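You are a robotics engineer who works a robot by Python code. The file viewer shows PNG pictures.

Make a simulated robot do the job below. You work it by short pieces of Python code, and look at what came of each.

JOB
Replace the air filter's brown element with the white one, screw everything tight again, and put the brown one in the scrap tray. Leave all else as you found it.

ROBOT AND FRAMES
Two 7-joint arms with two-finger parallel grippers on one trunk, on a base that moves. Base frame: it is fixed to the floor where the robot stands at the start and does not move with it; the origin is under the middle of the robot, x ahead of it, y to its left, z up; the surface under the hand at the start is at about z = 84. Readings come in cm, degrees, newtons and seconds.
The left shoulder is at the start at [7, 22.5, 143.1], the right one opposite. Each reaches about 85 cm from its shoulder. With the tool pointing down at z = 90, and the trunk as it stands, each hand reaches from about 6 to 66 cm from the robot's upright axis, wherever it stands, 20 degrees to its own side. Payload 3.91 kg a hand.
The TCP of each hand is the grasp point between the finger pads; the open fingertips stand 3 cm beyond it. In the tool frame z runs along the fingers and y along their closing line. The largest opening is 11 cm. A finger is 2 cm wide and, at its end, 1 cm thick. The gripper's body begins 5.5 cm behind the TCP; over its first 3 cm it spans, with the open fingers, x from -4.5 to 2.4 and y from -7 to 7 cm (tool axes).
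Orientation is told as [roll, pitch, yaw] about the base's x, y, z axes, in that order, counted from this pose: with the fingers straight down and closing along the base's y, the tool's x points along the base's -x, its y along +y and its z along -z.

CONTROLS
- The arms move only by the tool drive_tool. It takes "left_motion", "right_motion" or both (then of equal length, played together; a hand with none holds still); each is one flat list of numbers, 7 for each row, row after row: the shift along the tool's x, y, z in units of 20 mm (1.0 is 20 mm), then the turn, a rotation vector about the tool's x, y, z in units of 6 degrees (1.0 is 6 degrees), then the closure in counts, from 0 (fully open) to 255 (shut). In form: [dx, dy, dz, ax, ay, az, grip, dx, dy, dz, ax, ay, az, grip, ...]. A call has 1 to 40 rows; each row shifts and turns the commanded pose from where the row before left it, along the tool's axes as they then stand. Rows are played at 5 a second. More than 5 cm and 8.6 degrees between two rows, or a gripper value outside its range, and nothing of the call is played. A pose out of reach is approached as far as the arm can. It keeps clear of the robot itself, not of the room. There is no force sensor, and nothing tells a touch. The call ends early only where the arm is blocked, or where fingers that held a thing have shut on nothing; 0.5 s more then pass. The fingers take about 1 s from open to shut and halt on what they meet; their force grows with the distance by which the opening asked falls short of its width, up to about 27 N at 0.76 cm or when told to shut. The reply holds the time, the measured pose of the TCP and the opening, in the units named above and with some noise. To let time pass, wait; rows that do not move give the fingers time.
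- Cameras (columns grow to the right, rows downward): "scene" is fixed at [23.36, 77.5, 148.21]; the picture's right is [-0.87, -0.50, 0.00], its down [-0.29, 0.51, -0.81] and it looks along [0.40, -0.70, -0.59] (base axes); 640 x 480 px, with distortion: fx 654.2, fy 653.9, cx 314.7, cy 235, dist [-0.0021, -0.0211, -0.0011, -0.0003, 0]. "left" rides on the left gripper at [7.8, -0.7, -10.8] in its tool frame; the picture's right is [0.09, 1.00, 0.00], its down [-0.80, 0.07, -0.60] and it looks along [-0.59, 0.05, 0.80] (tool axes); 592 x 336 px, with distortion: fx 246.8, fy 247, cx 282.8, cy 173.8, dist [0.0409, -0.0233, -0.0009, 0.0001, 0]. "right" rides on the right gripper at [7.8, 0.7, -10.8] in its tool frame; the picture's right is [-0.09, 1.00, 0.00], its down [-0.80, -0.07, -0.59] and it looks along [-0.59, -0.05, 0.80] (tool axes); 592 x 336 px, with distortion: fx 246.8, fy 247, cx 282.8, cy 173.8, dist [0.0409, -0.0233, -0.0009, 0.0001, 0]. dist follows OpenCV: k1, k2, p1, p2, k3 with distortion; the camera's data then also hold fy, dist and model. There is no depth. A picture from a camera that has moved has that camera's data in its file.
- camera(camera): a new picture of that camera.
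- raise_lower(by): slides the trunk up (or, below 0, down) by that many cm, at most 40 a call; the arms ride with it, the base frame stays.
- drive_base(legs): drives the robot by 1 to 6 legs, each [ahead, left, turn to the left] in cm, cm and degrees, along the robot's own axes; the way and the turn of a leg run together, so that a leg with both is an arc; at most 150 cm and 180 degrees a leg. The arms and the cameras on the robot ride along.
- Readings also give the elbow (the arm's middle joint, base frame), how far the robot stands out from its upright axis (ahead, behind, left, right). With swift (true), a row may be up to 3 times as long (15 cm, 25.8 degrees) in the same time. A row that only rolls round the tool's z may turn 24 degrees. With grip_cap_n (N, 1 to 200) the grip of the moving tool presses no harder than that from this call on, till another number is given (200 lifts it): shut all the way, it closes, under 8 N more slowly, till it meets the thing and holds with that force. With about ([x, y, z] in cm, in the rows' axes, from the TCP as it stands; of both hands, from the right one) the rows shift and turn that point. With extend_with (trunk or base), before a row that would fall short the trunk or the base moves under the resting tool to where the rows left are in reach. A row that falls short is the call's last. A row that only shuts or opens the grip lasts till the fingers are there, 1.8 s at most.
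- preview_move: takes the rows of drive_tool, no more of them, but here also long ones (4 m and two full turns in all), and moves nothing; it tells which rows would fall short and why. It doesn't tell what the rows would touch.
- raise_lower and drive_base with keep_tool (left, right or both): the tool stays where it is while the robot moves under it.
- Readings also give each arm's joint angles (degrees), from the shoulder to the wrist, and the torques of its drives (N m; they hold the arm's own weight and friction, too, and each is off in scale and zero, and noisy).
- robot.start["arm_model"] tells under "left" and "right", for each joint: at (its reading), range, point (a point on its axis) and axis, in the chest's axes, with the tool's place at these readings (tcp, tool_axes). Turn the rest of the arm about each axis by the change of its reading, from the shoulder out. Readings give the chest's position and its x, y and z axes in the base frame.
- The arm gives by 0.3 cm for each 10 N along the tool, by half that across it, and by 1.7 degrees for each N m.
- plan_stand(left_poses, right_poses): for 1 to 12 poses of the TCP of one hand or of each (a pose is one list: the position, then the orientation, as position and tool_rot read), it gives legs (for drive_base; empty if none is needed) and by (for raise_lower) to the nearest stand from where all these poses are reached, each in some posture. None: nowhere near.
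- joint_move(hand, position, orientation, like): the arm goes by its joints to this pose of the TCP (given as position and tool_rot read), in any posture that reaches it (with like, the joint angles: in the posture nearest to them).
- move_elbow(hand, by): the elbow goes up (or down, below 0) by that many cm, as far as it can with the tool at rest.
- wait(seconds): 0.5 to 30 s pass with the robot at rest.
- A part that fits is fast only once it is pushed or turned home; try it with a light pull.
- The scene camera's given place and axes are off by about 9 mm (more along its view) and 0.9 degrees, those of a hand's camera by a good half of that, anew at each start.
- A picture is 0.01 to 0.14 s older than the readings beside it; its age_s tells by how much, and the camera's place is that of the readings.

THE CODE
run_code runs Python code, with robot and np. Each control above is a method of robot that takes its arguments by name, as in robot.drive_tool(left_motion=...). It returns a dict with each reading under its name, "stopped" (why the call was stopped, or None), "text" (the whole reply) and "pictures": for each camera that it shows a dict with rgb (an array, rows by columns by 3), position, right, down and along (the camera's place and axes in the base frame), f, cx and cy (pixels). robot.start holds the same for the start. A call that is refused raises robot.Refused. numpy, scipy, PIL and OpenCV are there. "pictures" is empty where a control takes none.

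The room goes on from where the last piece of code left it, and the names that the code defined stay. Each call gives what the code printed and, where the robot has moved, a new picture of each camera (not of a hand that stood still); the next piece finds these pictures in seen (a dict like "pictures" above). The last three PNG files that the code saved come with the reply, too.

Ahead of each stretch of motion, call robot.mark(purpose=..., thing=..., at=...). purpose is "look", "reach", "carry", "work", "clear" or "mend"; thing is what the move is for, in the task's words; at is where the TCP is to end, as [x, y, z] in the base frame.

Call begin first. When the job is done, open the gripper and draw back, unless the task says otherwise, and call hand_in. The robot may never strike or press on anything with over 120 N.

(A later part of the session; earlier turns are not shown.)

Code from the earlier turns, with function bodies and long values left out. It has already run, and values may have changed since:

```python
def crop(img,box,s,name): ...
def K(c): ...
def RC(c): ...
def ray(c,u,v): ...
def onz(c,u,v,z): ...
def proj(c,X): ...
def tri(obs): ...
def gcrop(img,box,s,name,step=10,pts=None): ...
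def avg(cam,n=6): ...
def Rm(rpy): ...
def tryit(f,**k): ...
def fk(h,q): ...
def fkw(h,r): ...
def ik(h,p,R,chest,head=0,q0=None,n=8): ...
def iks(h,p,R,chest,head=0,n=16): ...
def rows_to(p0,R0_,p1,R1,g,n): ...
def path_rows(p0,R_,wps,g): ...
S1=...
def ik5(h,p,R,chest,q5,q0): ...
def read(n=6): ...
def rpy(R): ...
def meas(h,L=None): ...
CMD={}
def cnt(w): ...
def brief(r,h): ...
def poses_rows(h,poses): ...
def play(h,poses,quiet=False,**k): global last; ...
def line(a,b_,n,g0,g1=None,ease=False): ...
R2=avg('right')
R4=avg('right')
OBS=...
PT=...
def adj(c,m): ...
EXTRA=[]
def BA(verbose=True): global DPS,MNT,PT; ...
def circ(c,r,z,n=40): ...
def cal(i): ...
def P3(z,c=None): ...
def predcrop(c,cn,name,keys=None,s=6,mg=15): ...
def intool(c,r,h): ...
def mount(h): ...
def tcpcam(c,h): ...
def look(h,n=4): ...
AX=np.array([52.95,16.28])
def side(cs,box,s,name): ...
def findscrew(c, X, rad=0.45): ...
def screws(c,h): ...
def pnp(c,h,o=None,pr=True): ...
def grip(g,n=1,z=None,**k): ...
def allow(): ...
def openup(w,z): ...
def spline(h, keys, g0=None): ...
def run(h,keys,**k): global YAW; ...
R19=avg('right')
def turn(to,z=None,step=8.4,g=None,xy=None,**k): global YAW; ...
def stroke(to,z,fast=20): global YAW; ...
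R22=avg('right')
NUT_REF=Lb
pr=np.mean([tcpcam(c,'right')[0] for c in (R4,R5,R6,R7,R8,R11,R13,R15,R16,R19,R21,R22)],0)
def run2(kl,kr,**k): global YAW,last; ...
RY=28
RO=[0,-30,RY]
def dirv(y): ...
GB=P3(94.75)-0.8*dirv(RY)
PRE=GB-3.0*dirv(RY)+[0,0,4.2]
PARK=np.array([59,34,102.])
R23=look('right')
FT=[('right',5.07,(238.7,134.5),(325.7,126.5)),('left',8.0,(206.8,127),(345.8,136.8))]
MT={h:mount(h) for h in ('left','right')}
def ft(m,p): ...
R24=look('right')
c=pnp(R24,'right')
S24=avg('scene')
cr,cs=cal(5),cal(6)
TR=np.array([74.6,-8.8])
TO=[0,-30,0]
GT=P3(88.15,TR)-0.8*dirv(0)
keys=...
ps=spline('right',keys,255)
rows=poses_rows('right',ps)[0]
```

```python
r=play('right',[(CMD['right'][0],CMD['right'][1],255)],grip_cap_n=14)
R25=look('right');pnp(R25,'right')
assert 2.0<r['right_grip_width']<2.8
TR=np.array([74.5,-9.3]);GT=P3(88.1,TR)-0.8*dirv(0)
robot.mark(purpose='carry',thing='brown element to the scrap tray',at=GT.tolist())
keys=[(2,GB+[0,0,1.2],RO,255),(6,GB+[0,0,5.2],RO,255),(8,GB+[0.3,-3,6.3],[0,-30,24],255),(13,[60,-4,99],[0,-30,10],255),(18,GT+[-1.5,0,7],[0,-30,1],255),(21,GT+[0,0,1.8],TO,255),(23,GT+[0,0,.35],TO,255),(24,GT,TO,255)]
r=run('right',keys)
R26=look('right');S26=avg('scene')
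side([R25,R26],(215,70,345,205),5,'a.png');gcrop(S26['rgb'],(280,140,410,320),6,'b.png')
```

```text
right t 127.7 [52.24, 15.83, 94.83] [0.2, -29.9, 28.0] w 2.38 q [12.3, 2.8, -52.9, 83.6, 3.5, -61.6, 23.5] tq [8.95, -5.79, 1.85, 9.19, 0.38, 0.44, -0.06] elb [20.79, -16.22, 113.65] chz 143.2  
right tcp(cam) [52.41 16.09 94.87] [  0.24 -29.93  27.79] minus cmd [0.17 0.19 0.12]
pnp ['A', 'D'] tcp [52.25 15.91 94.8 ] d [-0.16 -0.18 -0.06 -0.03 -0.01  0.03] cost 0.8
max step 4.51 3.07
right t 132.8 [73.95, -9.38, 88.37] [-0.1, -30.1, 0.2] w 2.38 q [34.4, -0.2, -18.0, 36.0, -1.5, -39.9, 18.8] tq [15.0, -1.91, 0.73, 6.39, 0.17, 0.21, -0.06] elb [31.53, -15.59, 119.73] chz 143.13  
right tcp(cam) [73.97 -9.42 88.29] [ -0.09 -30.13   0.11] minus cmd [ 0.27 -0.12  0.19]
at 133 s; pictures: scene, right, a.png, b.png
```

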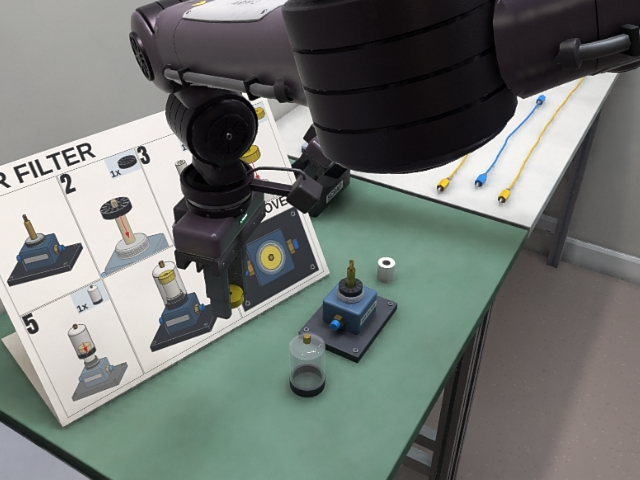

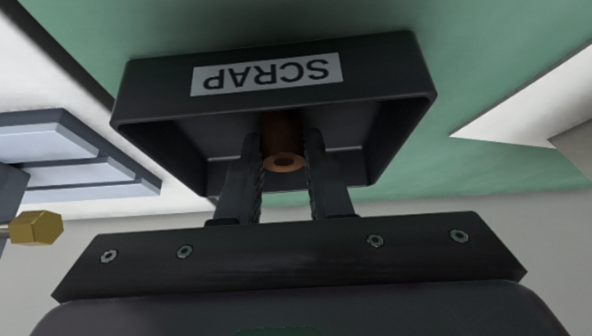

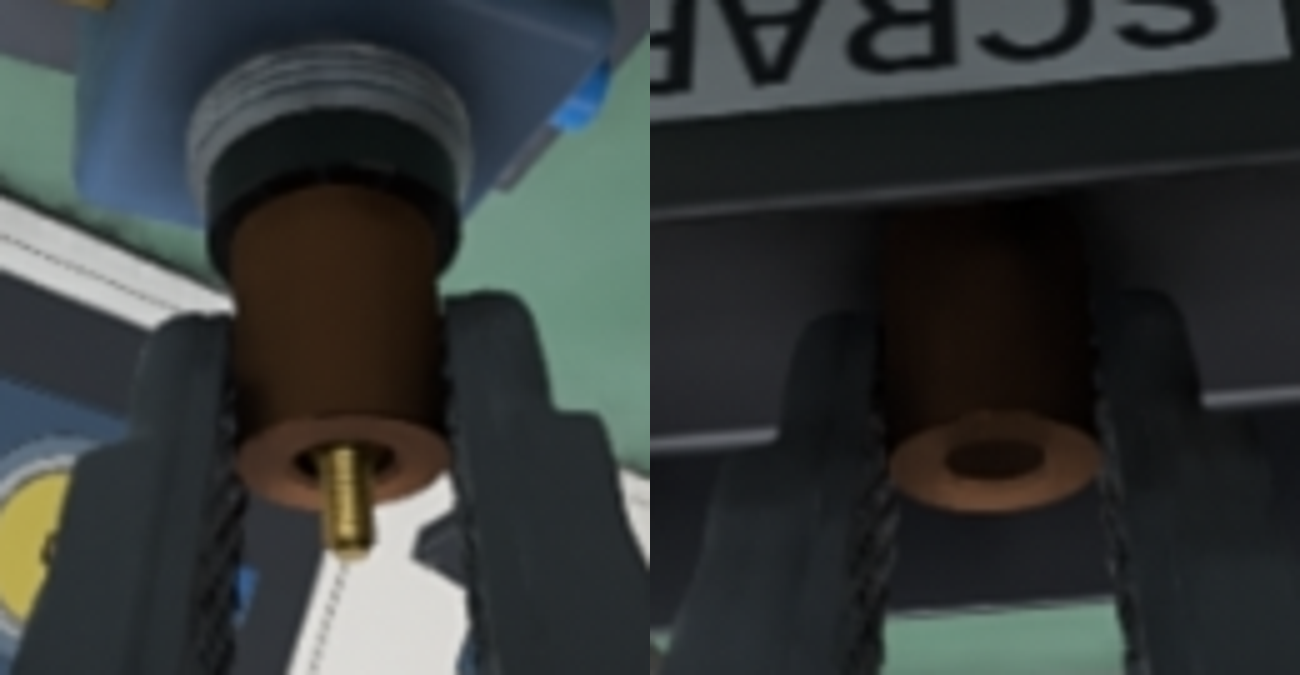

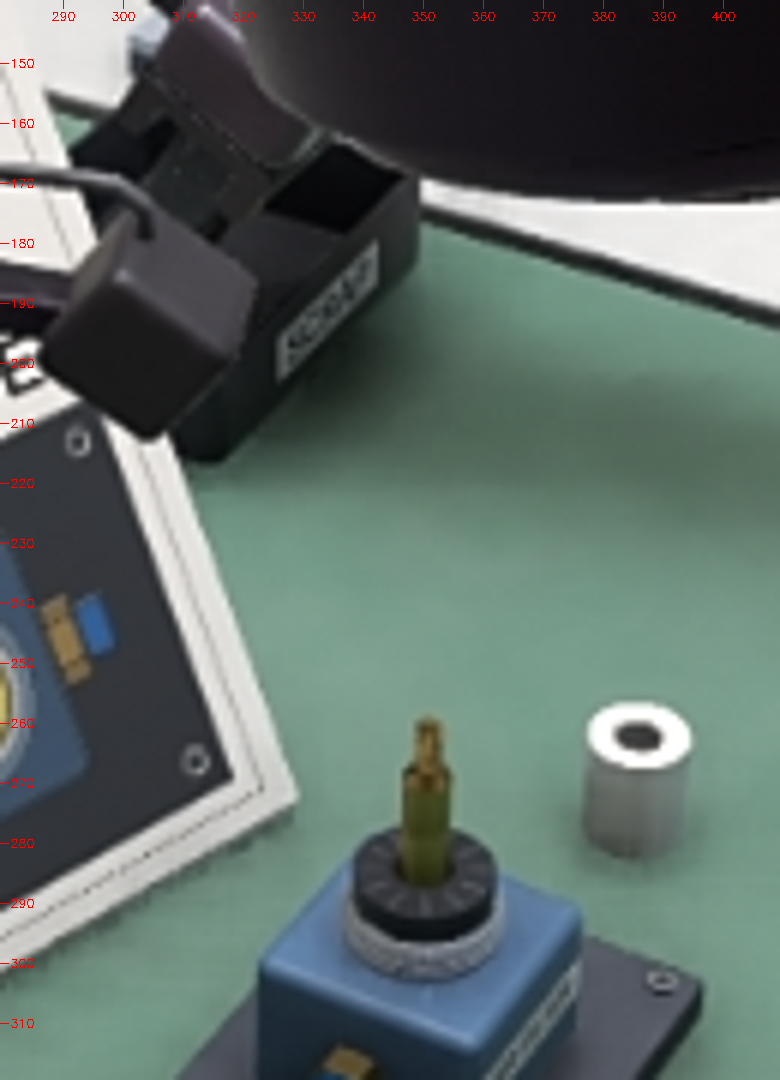

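```python
robot.mark(purpose='clear',thing='brown element',at=(GT+[-1.5,0,6]).tolist())
r=play('right',[(CMD['right'][0],CMD['right'][1],cnt(4.6))])
R27=look('right')
WY=15;WO=[0,-30,WY];GW=P3(87.75,PT['W'])-0.8*dirv(WY)
robot.mark(purpose='reach',thing='white element',at=GW.tolist())
g=cnt(4.6)
r=run('right',[(3,GT+[-1.5,0,5],TO,g),(6,[66,-7.5,95.5],[0,-30,3],g),(10,[54,0.5,95],[0,-30,11],g),(13,GW+[-.3,0,4.3],WO,g),(16,GW+[0,0,.5],WO,g),(17,GW,WO,g)])
R28=look('right');S28=avg('scene');c=pnp(R28,'right') if screws(R28,'right') else adj(R28,MNT['right'])
side([R24,R28],(215,70,345,205),5,'a.png');gcrop(S28['rgb'],(280,140,410,320),6,'b.png');side([R26,R27],(215,70,345,205),5,'c.png')
```

```text
right t 134.2 [73.81, -9.36, 88.27] [-0.1, -30.1, 0.2] w 4.59 q [33.9, -0.2, -18.2, 36.7, -1.3, -40.1, 18.8] tq [16.54, -0.95, 1.06, 8.48, 0.22, 0.45, -0.04] elb [31.38, -15.73, 119.61] chz 143.08  
right tcp(cam) [73.89 -9.29 88.16] [ -0.12 -30.17   0.1 ] minus cmd [0.19 0.01 0.06]
max step 4.21 2.24
right t 138.7 [52.05, 4.81, 87.79] [-0.2, -30.3, 15.2] w 4.59 q [2.8, 9.9, -45.0, 83.0, 10.8, -51.2, 22.0] tq [8.19, -4.12, 1.61, 8.76, 0.3, 0.58, -0.02] elb [15.84, -20.44, 113.5] chz 143.22  
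right tcp(cam) [52.08  4.85 87.96] [ -0.08 -30.35  15.11] minus cmd [0.07 0.06 0.21]
at 139 s; pictures: scene, right, a.png, b.png, c.png
```

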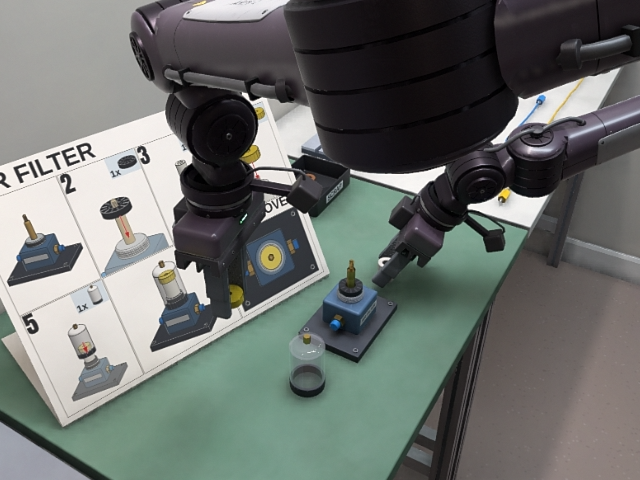

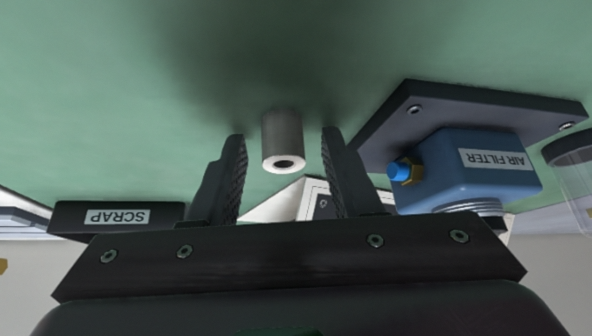

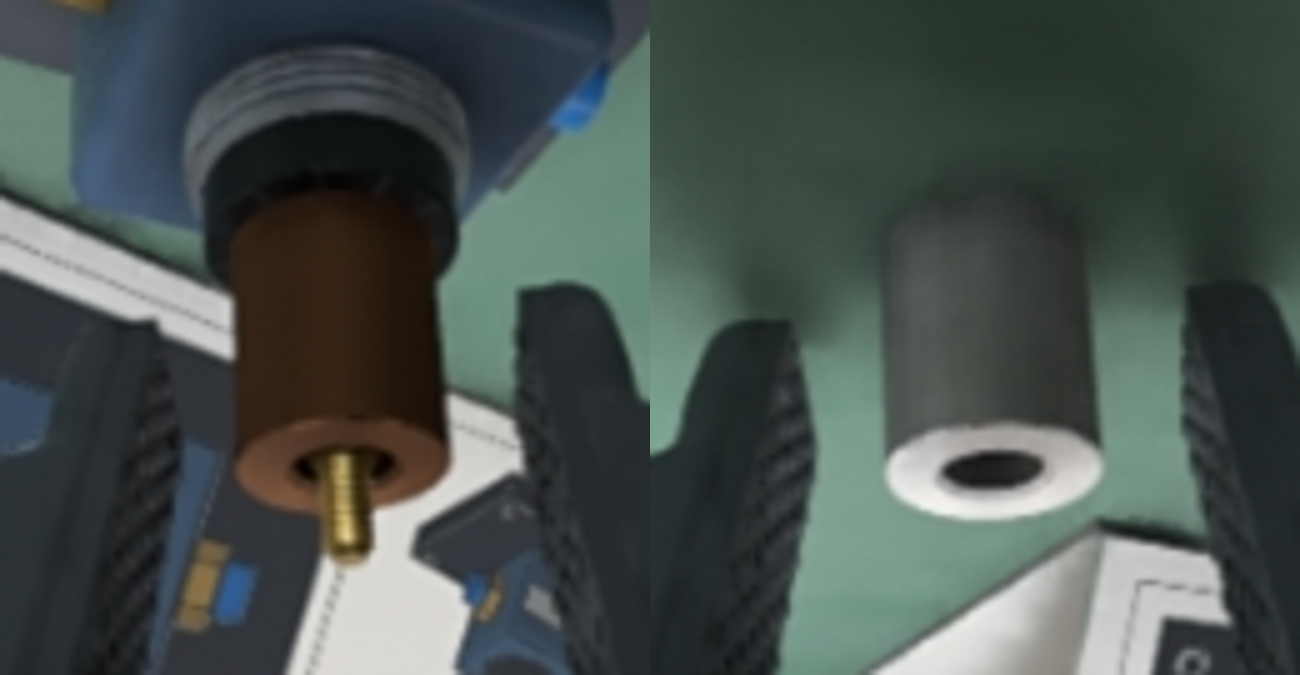

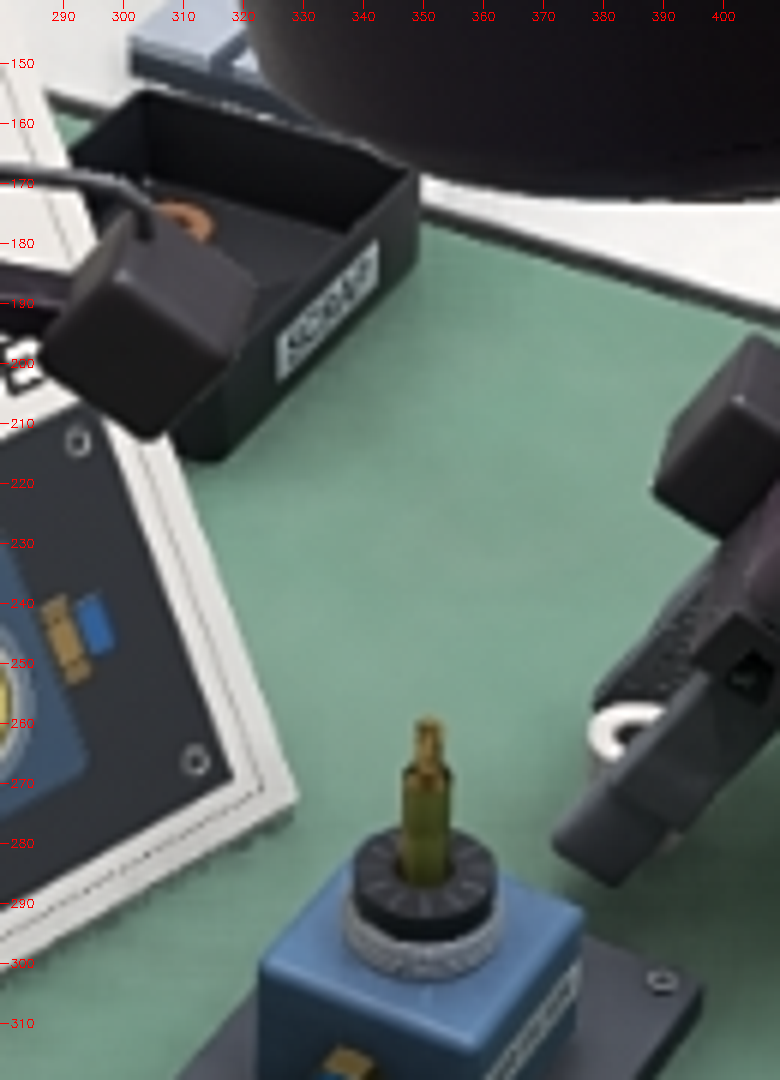

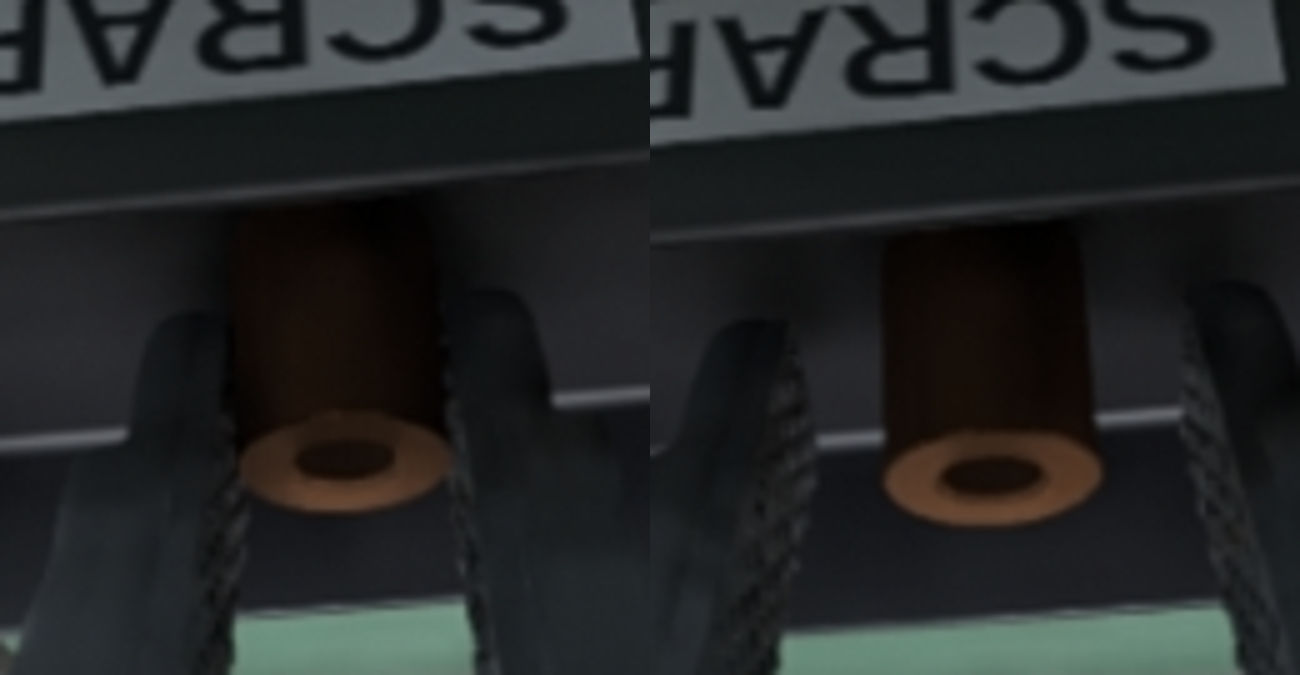

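```python
r=play('right',[(CMD['right'][0],CMD['right'][1],255)],grip_cap_n=14)
R29=look('right')
assert 2.0<r['right_grip_width']<2.8
robot.mark(purpose='carry',thing='white element',at=GB.tolist())
r=run('right',[(2,GW+[0,0,2.2],WO,255),(5,GW+[0,2,9.5],[0,-30,19],255),(8,GB+[0,-3.2,5.6],[0,-30,25],255),(11,GB+[0,0,5.2],RO,255),(13,GB+[0,0,4.55],RO,255)])
R30=look('right');c=pnp(R30,'right');S30=avg('scene')
side([R29,R30],(215,50,345,205),5,'a.png')
cs=cal(6)
gcrop(S30['rgb'],(320,215,390,305),12,'b.png',pts=proj(cs,np.vstack([circ(AX,1.25,95.55),circ(AX,1.25,98.55)])))
gcrop(R30['rgb'],(235,60,335,190),8,'c.png',pts=proj(c,np.vstack([circ(AX,1.25,c['tcp'][2]-3.77),circ(AX,1.25,c['tcp'][2]-.77),circ(AX,.3,94.93,12)])))
```

```text
right t 140.3 [52.07, 4.88, 87.84] [0.2, -29.8, 15.1] w 2.37 q [2.9, 9.6, -44.5, 82.9, 10.2, -51.7, 22.1] tq [7.27, -2.98, 1.91, 9.06, 0.26, 0.46, -0.03] elb [15.96, -20.27, 113.35] chz 143.22  
right tcp(cam) [52.2   4.95 87.94] [  0.06 -29.88  15.12] minus cmd [0.19 0.15 0.19]
max step 2.96 2.24
right t 143.2 [52.33, 15.97, 99.35] [-0.2, -30.3, 28.0] w 2.37 q [10.9, 2.0, -51.1, 90.8, 7.5, -68.0, 17.4] tq [8.87, -6.21, 1.71, 9.56, 0.27, 0.58, -0.01] elb [19.93, -15.91, 114.08] chz 143.06  
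right tcp(cam) [52.36 15.92 99.35] [ -0.05 -30.32  27.84] minus cmd [0.12 0.01 0.05]
pnp ['B', 'D'] tcp [52.25 15.9  99.26] d [-0.11 -0.01 -0.09 -0.03  0.01  0.03] cost 0.4
at 143 s; pictures: scene, right, a.png, b.png, c.png
```

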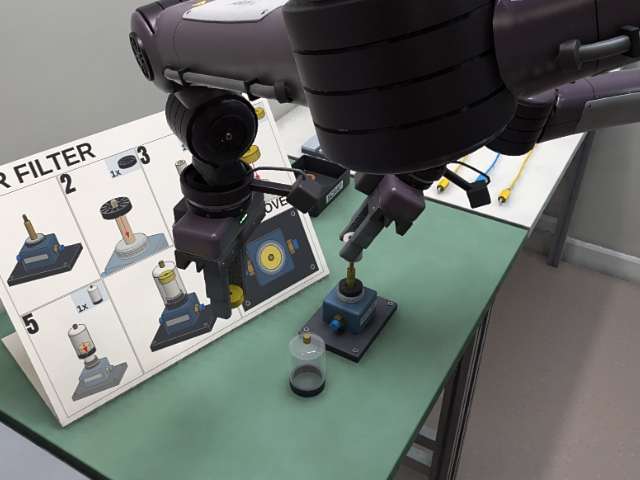

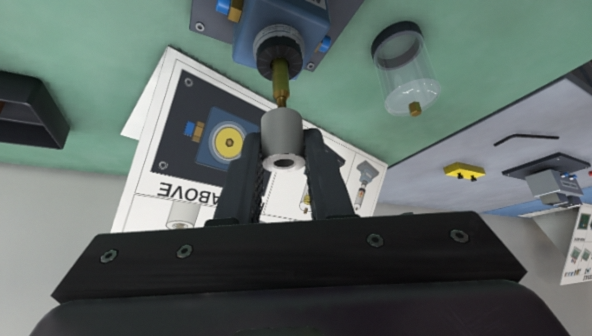

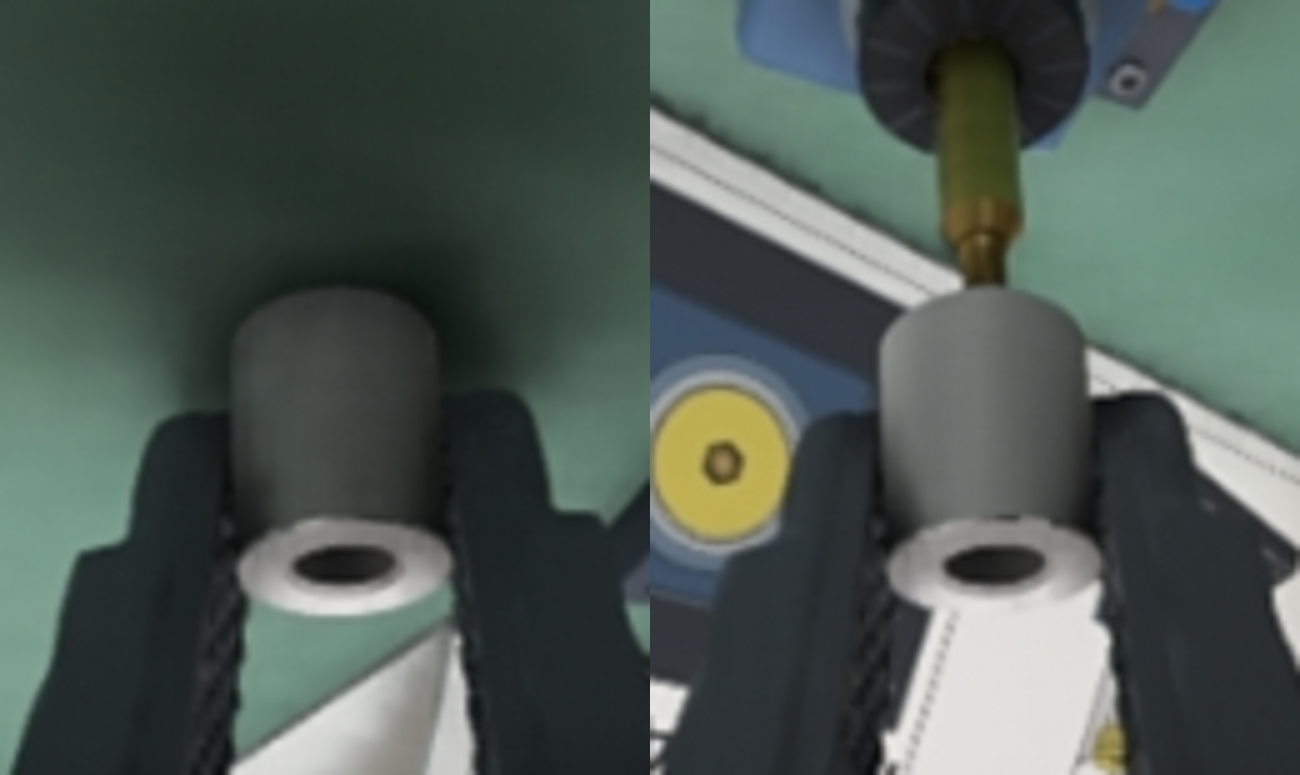

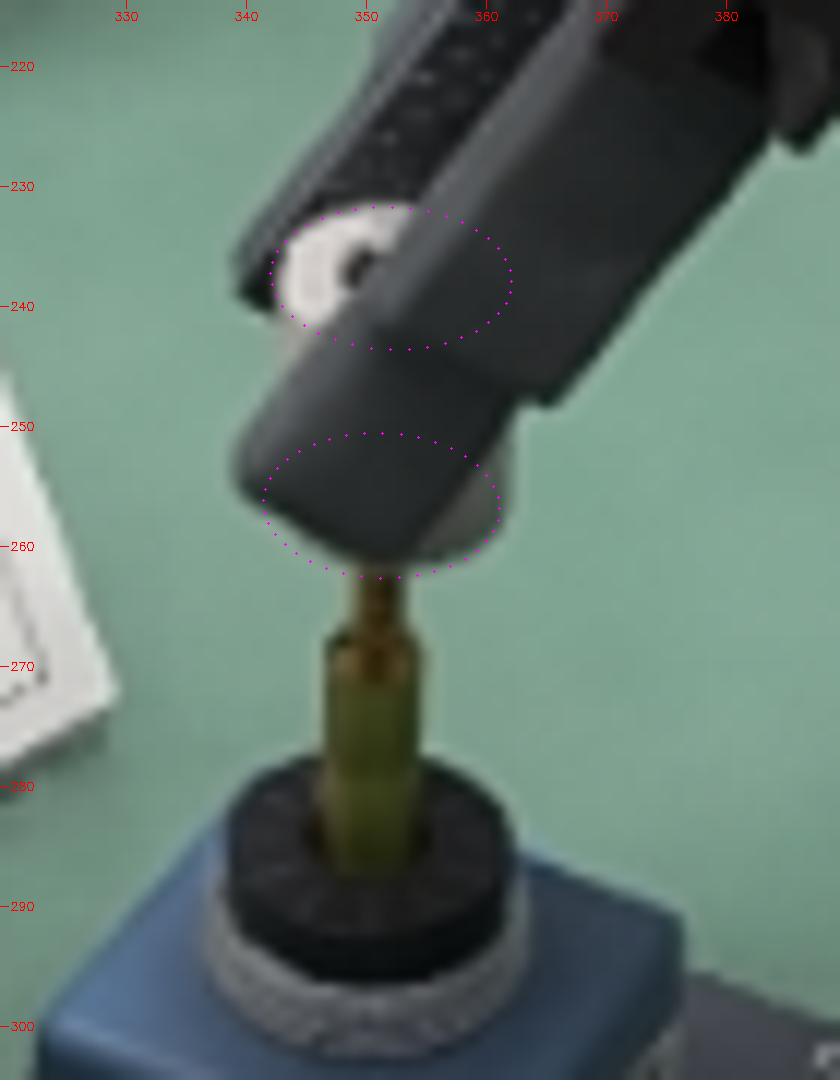

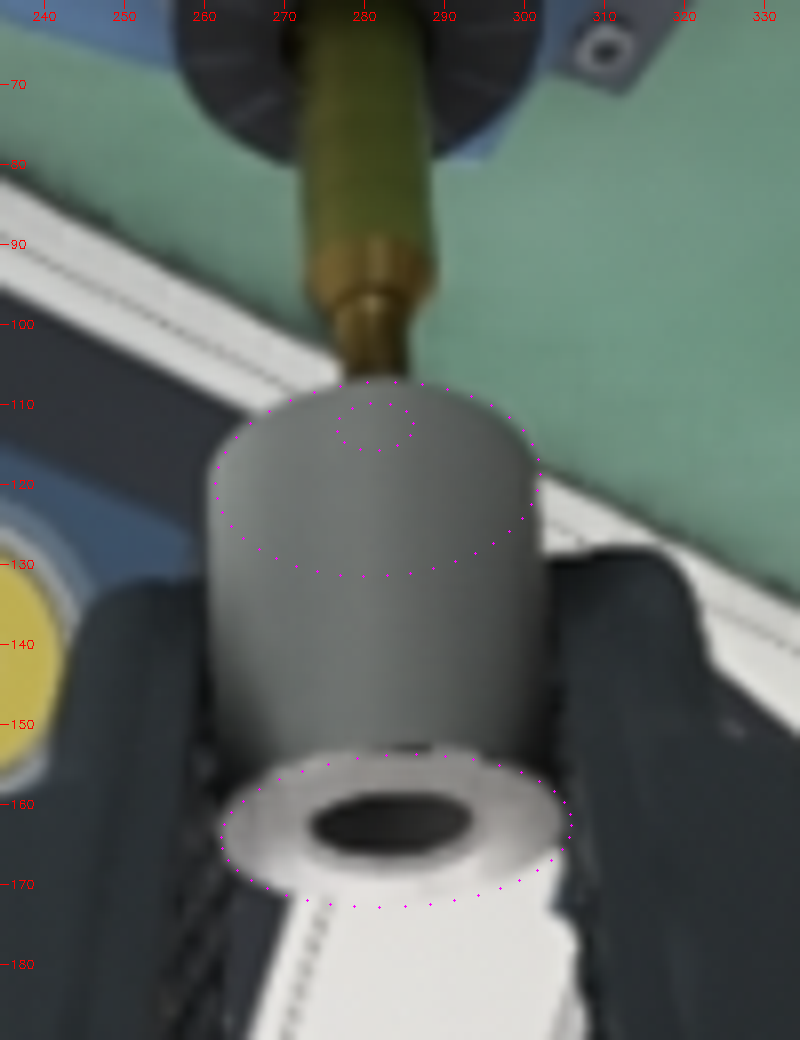

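```python
GI=GB+0.03*dirv(RY)
r=run('right',[(2,GI+[0,0,3.3],RO,255),(5,GI+[0,0,1.7],RO,255),(8,GI+[0,0,.1],RO,255),(9,GI+[0,0,-.2],RO,255)])
R31=look('right');c=pnp(R31,'right');S31=avg('scene')
side([R25,R31],(215,70,345,205),5,'a.png')
```

```text
max step 0.65 0.0
right t 145.4 [52.34, 16.08, 94.68] [0.1, -30.1, 28.0] w 2.37 q [10.4, 1.1, -51.1, 83.3, 7.1, -61.0, 17.7] tq [7.73, -5.36, 1.82, 7.57, 0.22, 0.04, -0.09] elb [19.78, -15.44, 114.18] chz 143.07  
right tcp(cam) [52.43 15.96 94.86] [  0.05 -30.05  27.85] minus cmd [0.16 0.04 0.31]
pnp ['A', 'D'] tcp [52.29 15.98 94.66] d [-0.14  0.03 -0.2  -0.02 -0.01  0.03] cost 0.8
at 145 s; pictures: scene, right, a.png
```

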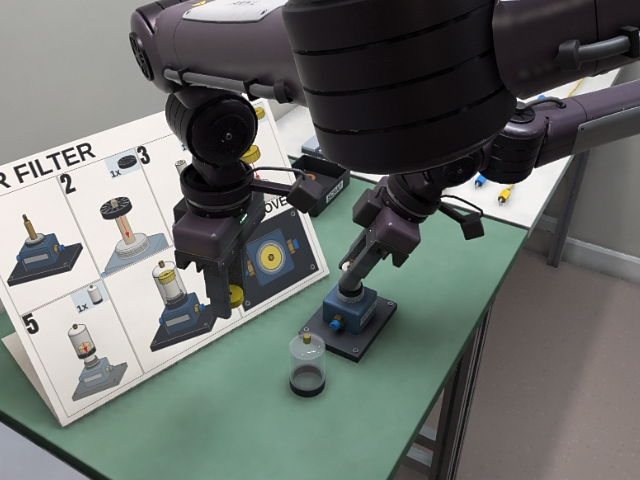

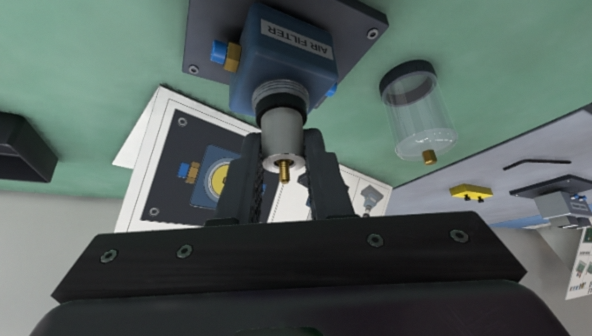

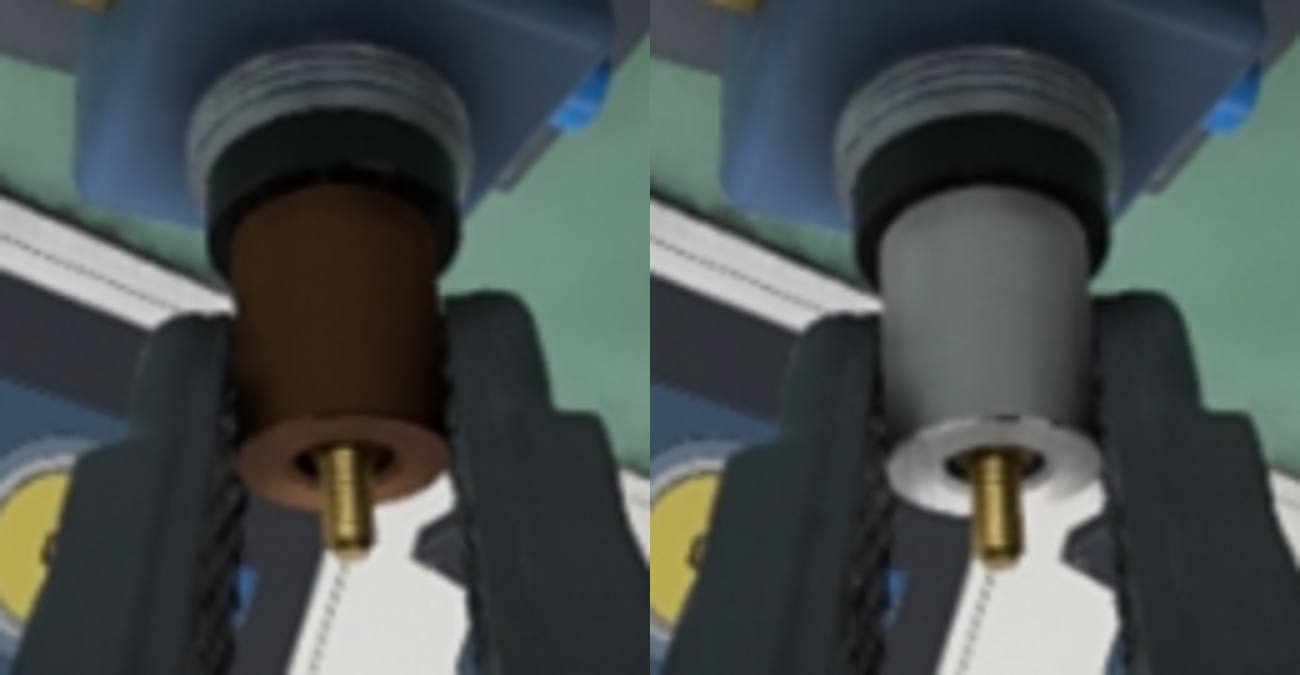

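```python
robot.mark(purpose='clear',thing='white element',at=pr.tolist())
r=play('right',[(CMD['right'][0],CMD['right'][1],cnt(4.8))])
R32=look('right')
g=cnt(4.8)
robot.mark(purpose='carry',thing='yellow nut',at=P3(98.1).tolist())
AX=np.array([52.94,16.28])
r=run2([(6,PARK,[0,0,10],255),(10,P3(101,AX+[2.2,6.5]),[0,0,19],255),(13,P3(99.2),[0,0,25],255),(15,P3(98.1),[0,0,25],255)],
       [(3,GB-2.2*dirv(RY)+[0,0,4.6],RO,g),(6,[48.8,6.5,102],[0,-30,22],g),(10,pr+[0,1.2,0],[0,-30,15.5],g),(11,pr,[0,-30,15],g),(15,pr,[0,-30,15],g)])
L33=look('left');c=pnp(L33,'left');R33=look('right');S33=avg('scene')
side([NUT_REF,L33],(230,90,325,195),7,'a.png');side([R22,R33],(430,40,560,170),5,'b.png');side([R24,R32],(215,70,345,205),5,'c.png')
```

```text
right t 146.2 [52.29, 15.84, 94.63] [0.1, -29.9, 28.1] w 4.78 q [10.3, 1.1, -51.0, 83.2, 7.0, -60.9, 17.7] tq [9.48, -7.04, 1.14, 8.79, 0.28, 0.4, -0.06] elb [19.5, -15.63, 113.86] chz 143.06  
right tcp(cam) [52.29 15.96 94.61] [  0.02 -30.04  28.01] minus cmd [0.02 0.04 0.06]
left t 150.3 [52.92, 16.25, 98.14] [-0.2, 0.2, 25.4] w 2.87 q [65.1, 26.8, -89.2, 82.1, -75.7, -20.4, 167.9] tq [16.65, -0.34, 7.65, 2.63, -0.03, 0.04, -0.04] elb [38.16, 40.27, 131.51] chz 143.13  
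right t 150.3 [48.11, -7.42, 102.9] [0.2, -30.0, 15.0] w 4.78 q [-20.8, 7.2, -12.3, 123.2, -8.1, -71.0, 7.9] tq [3.96, -0.26, -0.08, 9.36, 0.19, 0.59, -0.01] elb [4.12, -20.11, 114.38] chz 143.13  
left tcp(cam) [52.9  16.24 98.11] [-0.14  0.01 25.38] minus cmd [-0.04 -0.04  0.01]
pnp ['A', 'C', 'D'] tcp [52.93 16.2  98.11] d [ 0.03 -0.04 -0.    0.02  0.02 -0.02] cost 0.7
right tcp(cam) [ 48.05  -7.4  102.99] [  0.25 -30.04  15.  ] minus cmd [ 0.12 -0.02 -0.  ]
at 150 s; pictures: scene, right, left, a.png, b.png, c.png
```

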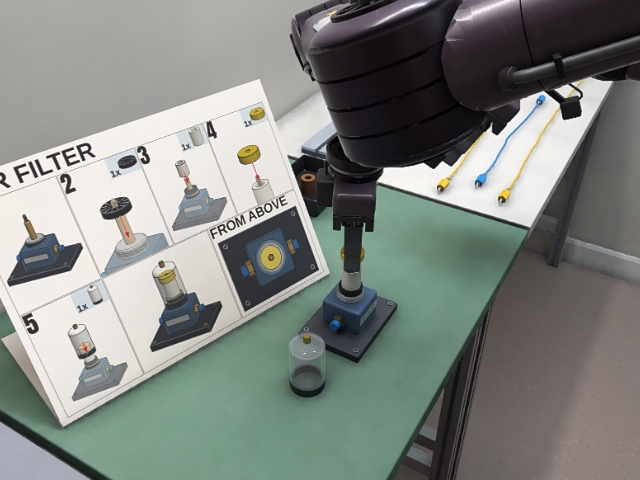

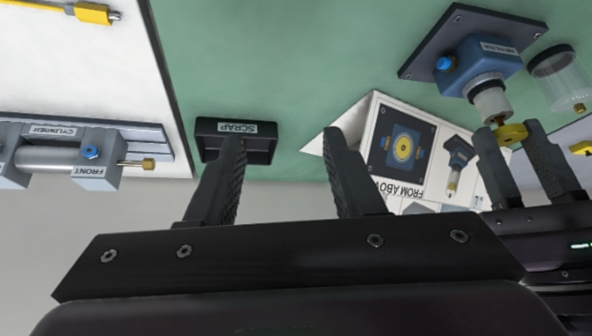

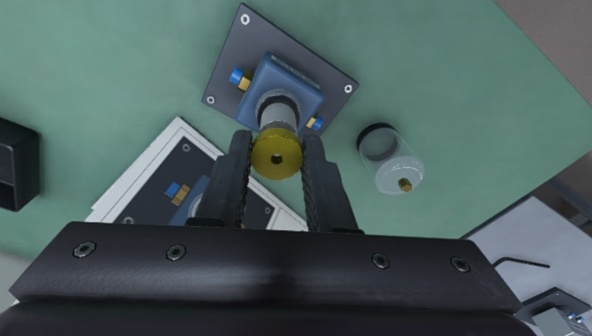

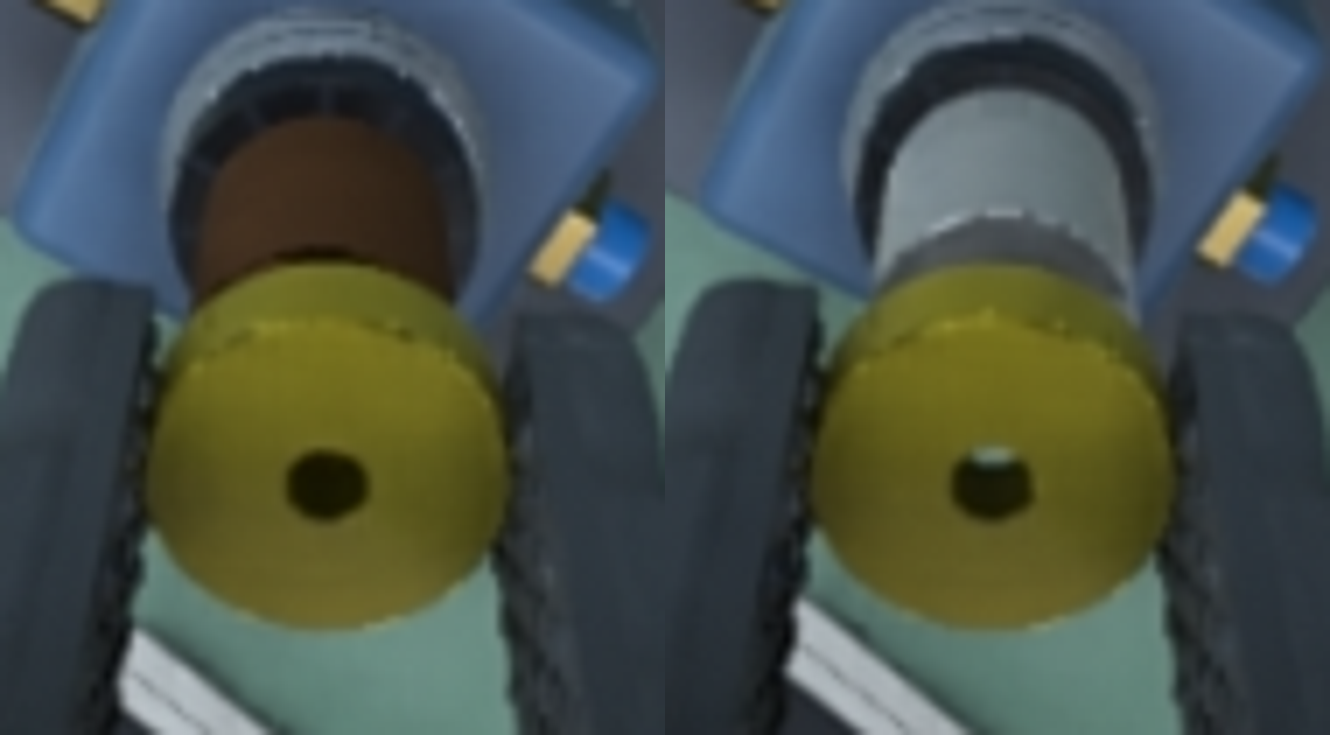

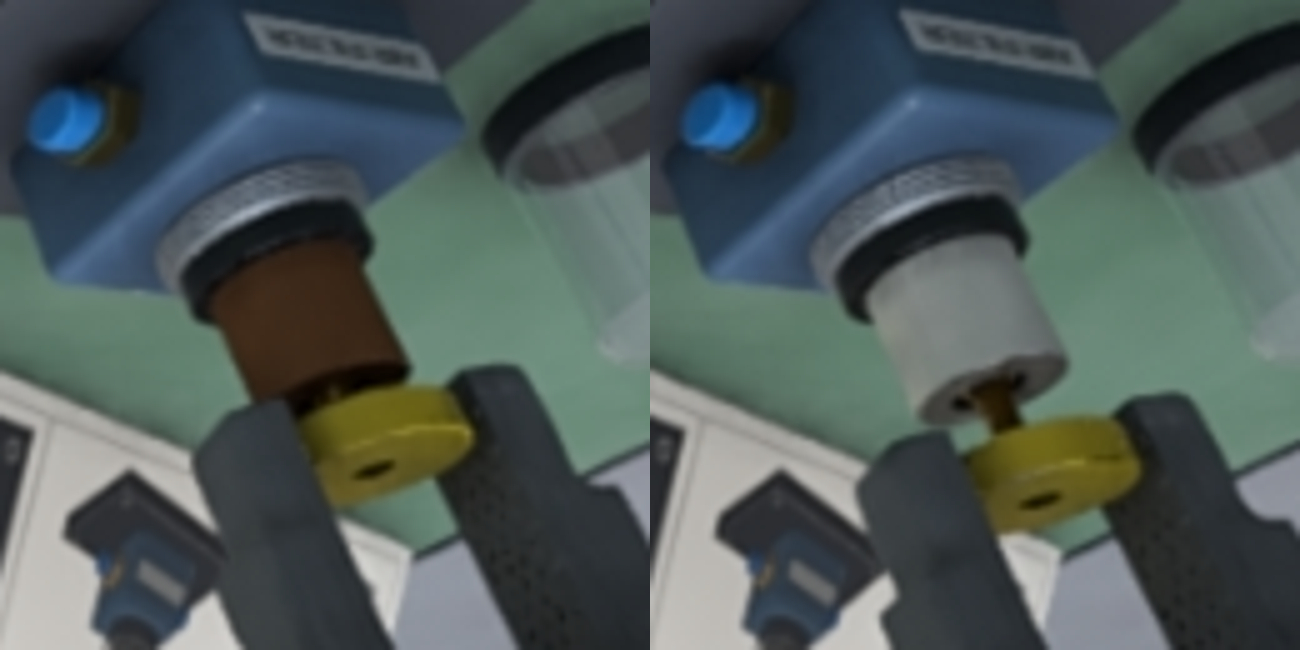

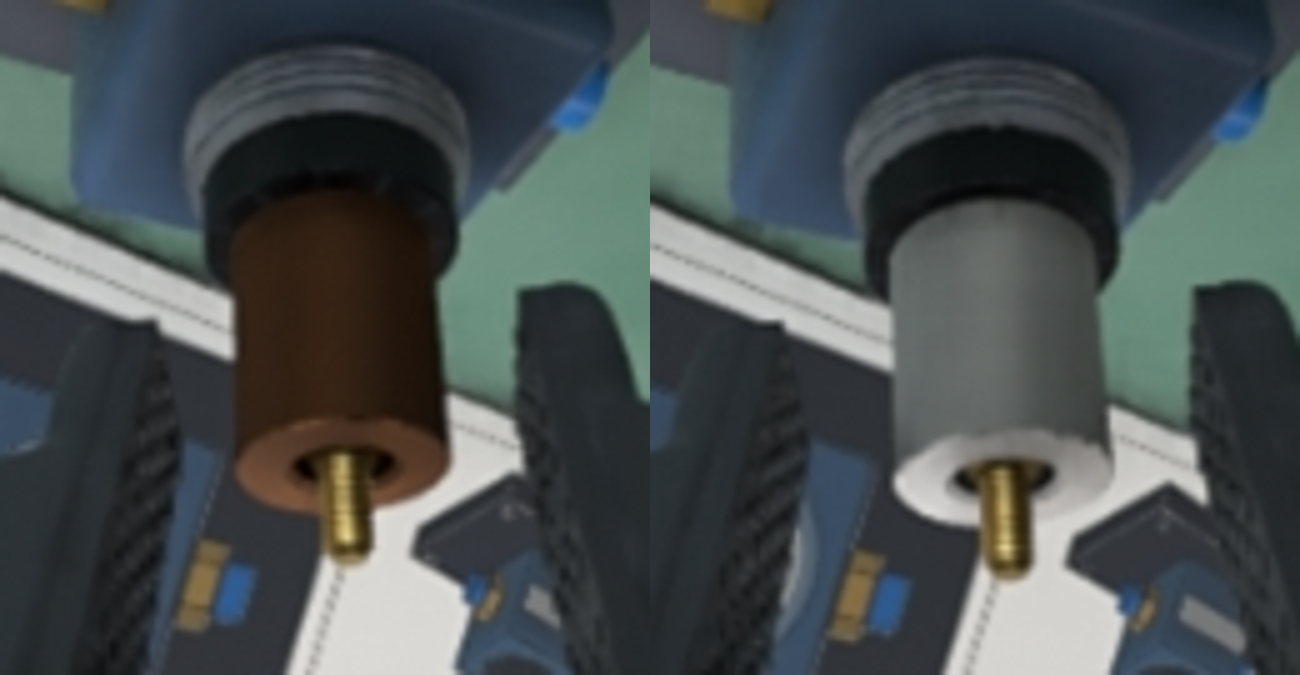

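```python
r=run('left',[(1,P3(97.85,AX+[0,.09]),[0,0,25],255),(3,P3(97.2,AX+[0,.08]),[0,0,25],255),(5,P3(96.78,AX+[0,.03]),[0,0,25],255)])
L34=look('left');z0=pnp(L34,'left')['tcp'][2]
if z0<97.12:
    robot.mark(purpose='work',thing='yellow nut (screw tight)',at=P3(96.5).tolist())
    r=turn(-295,96.68,xy=AX)
    L35=look('left');z1=pnp(L35,'left')['tcp'][2];print('sank',z0-z1)
    side([L34,L35],(230,90,325,195),7,'a.png');R35=avg('right');side([R33,R35],(430,40,560,170),5,'b.png')
else: side([L33,L34],(230,90,325,195),7,'a.png')
```

```text
max step 0.33 0.0
left t 151.4 [52.93, 16.4, 96.82] [-0.3, -0.1, 25.3] w 2.87 q [64.1, 26.5, -89.7, 80.8, -74.1, -21.0, 166.6] tq [14.21, -0.4, 6.57, 3.26, 0.05, 0.28, -0.13] elb [38.05, 39.78, 131.23] chz 143.14  
left tcp(cam) [53.03 16.35 96.95] [-0.24 -0.2  25.43] minus cmd [0.09 0.04 0.17]
pnp ['A', 'C', 'D'] tcp [52.93 16.29 96.94] d [-0.1  -0.05 -0.01  0.05  0.05 -0.08] cost 2.8
left t 159.7 [53.02, 16.33, 96.94] [0.0, -0.1, 65.0] w 2.87 q [90.0, 17.4, -129.5, 86.6, -50.5, 1.9, -135.0] tq [15.74, -1.5, 6.83, 0.58, 0.36, 0.5, -0.13] elb [41.99, 35.94, 141.36] chz 142.81  
left tcp(cam) [52.98 16.36 96.89] [-0.08 -0.12 65.06] minus cmd [0.04 0.08 0.21]
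pnp ['A', 'D'] tcp [52.94 16.3  96.84] d [-0.05 -0.06 -0.05  0.02  0.02 -0.09] cost 1.1
sank 0.10148603401793821
at 160 s; pictures: scene, left, a.png, b.png
```

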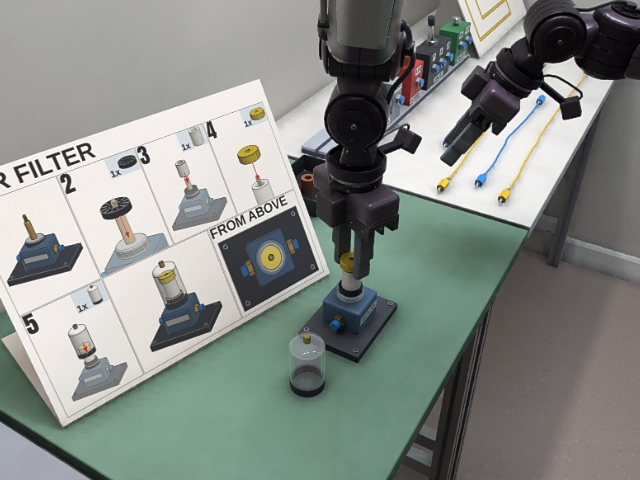

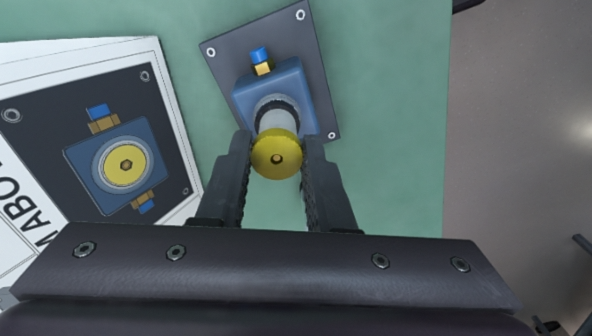

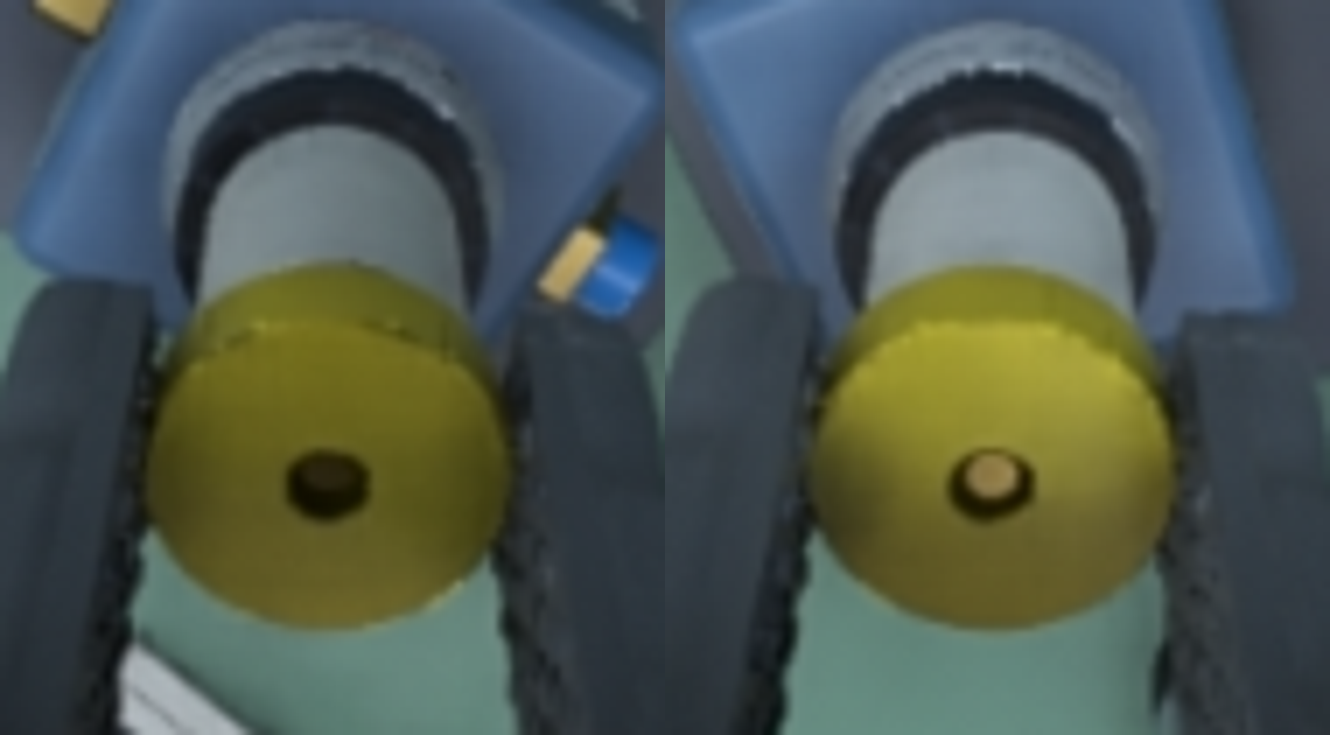

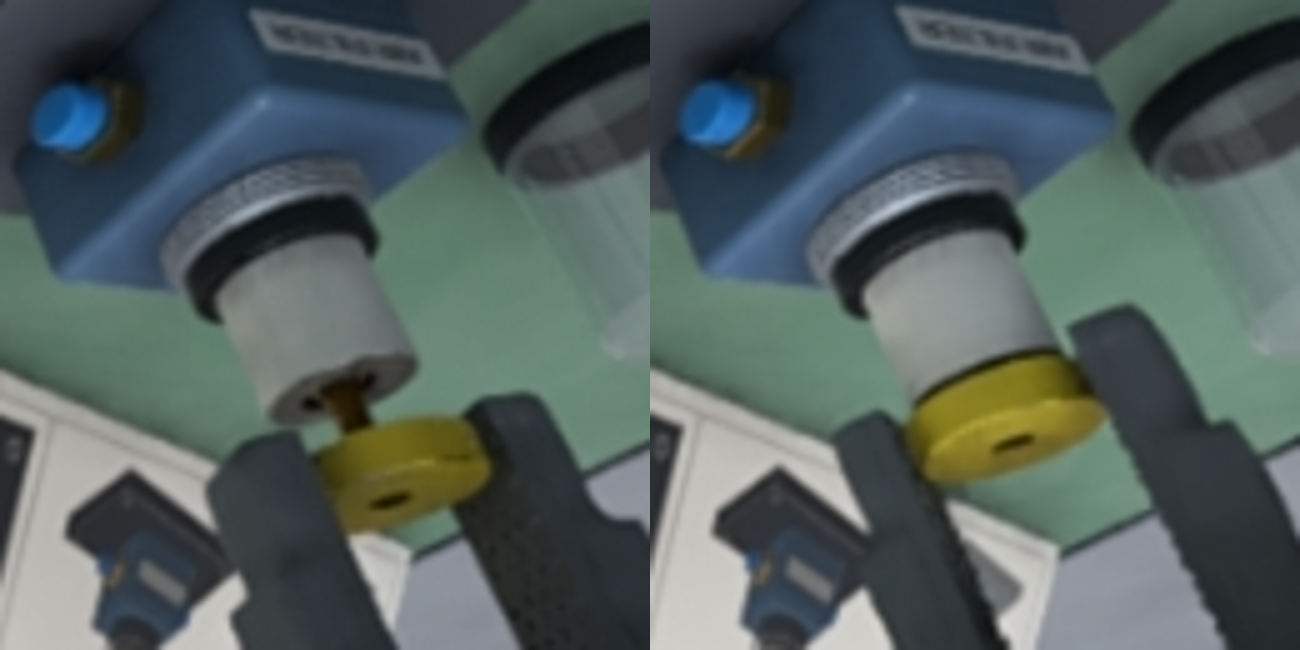

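```python
NT=320;zn=96.72
for i in range(3):
    grip(cnt(4.1),quiet=True);turn(20,step=23,quiet=True);grip(255,quiet=True)
    La=avg('left',4);z0=pnp(La,'left')['tcp'][2]
    r=stroke(-300,CMD['left'][0][2]-.09);NT+=320
    Lb=look('left');z1=pnp(Lb,'left')['tcp'][2];print('== total',NT,'sank',round(z0-z1,2))
    if abs(r['left_joint torques'][6])>.25 or z0-z1<.03: break
R36=avg('right');S36=avg('scene')
side([La,Lb],(230,90,325,195),7,'a.png');side([R19,R36],(430,40,560,170),5,'b.png')
```

```text
pnp ['A', 'C', 'D'] tcp [52.9  16.27 96.79] d [ 0.06 -0.01 -0.07  0.05  0.04 -0.1 ] cost 2.3
left t 169.0 [52.98, 16.32, 96.56] [0.0, 0.0, 59.9] w 2.9 q [90.3, 16.4, -131.3, 86.1, -48.8, 2.6, -139.4] tq [17.25, -0.05, 6.04, 0.21, -0.2, 0.39, -0.12] elb [42.23, 35.76, 142.0] chz 143.19  
left tcp(cam) [52.98 16.15 96.74] [-0.01 -0.12 59.97] minus cmd [ 0.04 -0.13  0.15]
pnp ['A', 'D'] tcp [52.91 16.26 96.68] d [-0.07  0.12 -0.05  0.02  0.01 -0.06] cost 0.7
== total 640 sank 0.1
pnp ['A', 'C', 'D'] tcp [52.84 16.23 96.71] d [ 0.1  -0.02 -0.01  0.05  0.04 -0.13] cost 3.0
left t 178.3 [52.89, 16.38, 96.57] [0.0, 0.1, 59.9] w 2.9 q [90.4, 16.3, -131.5, 86.2, -48.5, 2.8, -139.2] tq [17.13, -0.81, 6.01, -0.24, -0.45, 0.21, -0.03] elb [42.31, 35.9, 141.73] chz 142.99  
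left tcp(cam) [52.8  16.15 96.65] [-0.09  0.06 60.02] minus cmd [-0.14 -0.13  0.15]
pnp ['A', 'C', 'D'] tcp [52.89 16.21 96.61] d [ 0.08  0.06 -0.04  0.05  0.02  0.  ] cost 1.2
== total 960 sank 0.09
pnp ['A', 'C', 'D'] tcp [52.84 16.26 96.67] d [-0.04 -0.04 -0.05  0.02  0.01 -0.11] cost 1.3
left t 187.4 [52.94, 16.22, 96.57] [-0.1, 0.0, 60.1] w 2.84 q [90.2, 16.2, -131.5, 85.9, -48.5, 2.8, -139.2] tq [18.68, 0.57, 5.92, -1.15, -0.18, -0.35, -0.06] elb [42.56, 35.24, 141.94] chz 143.02  
left tcp(cam) [52.75 16.26 96.55] [ 0.04  0.08 60.15] minus cmd [-0.19 -0.02  0.14]
pnp ['A', 'C', 'D'] tcp [52.9  16.2  96.57] d [ 0.15 -0.06  0.02  0.05  0.03 -0.09] cost 1.9
== total 1280 sank 0.1
at 187 s; pictures: scene, left, a.png, b.png
```

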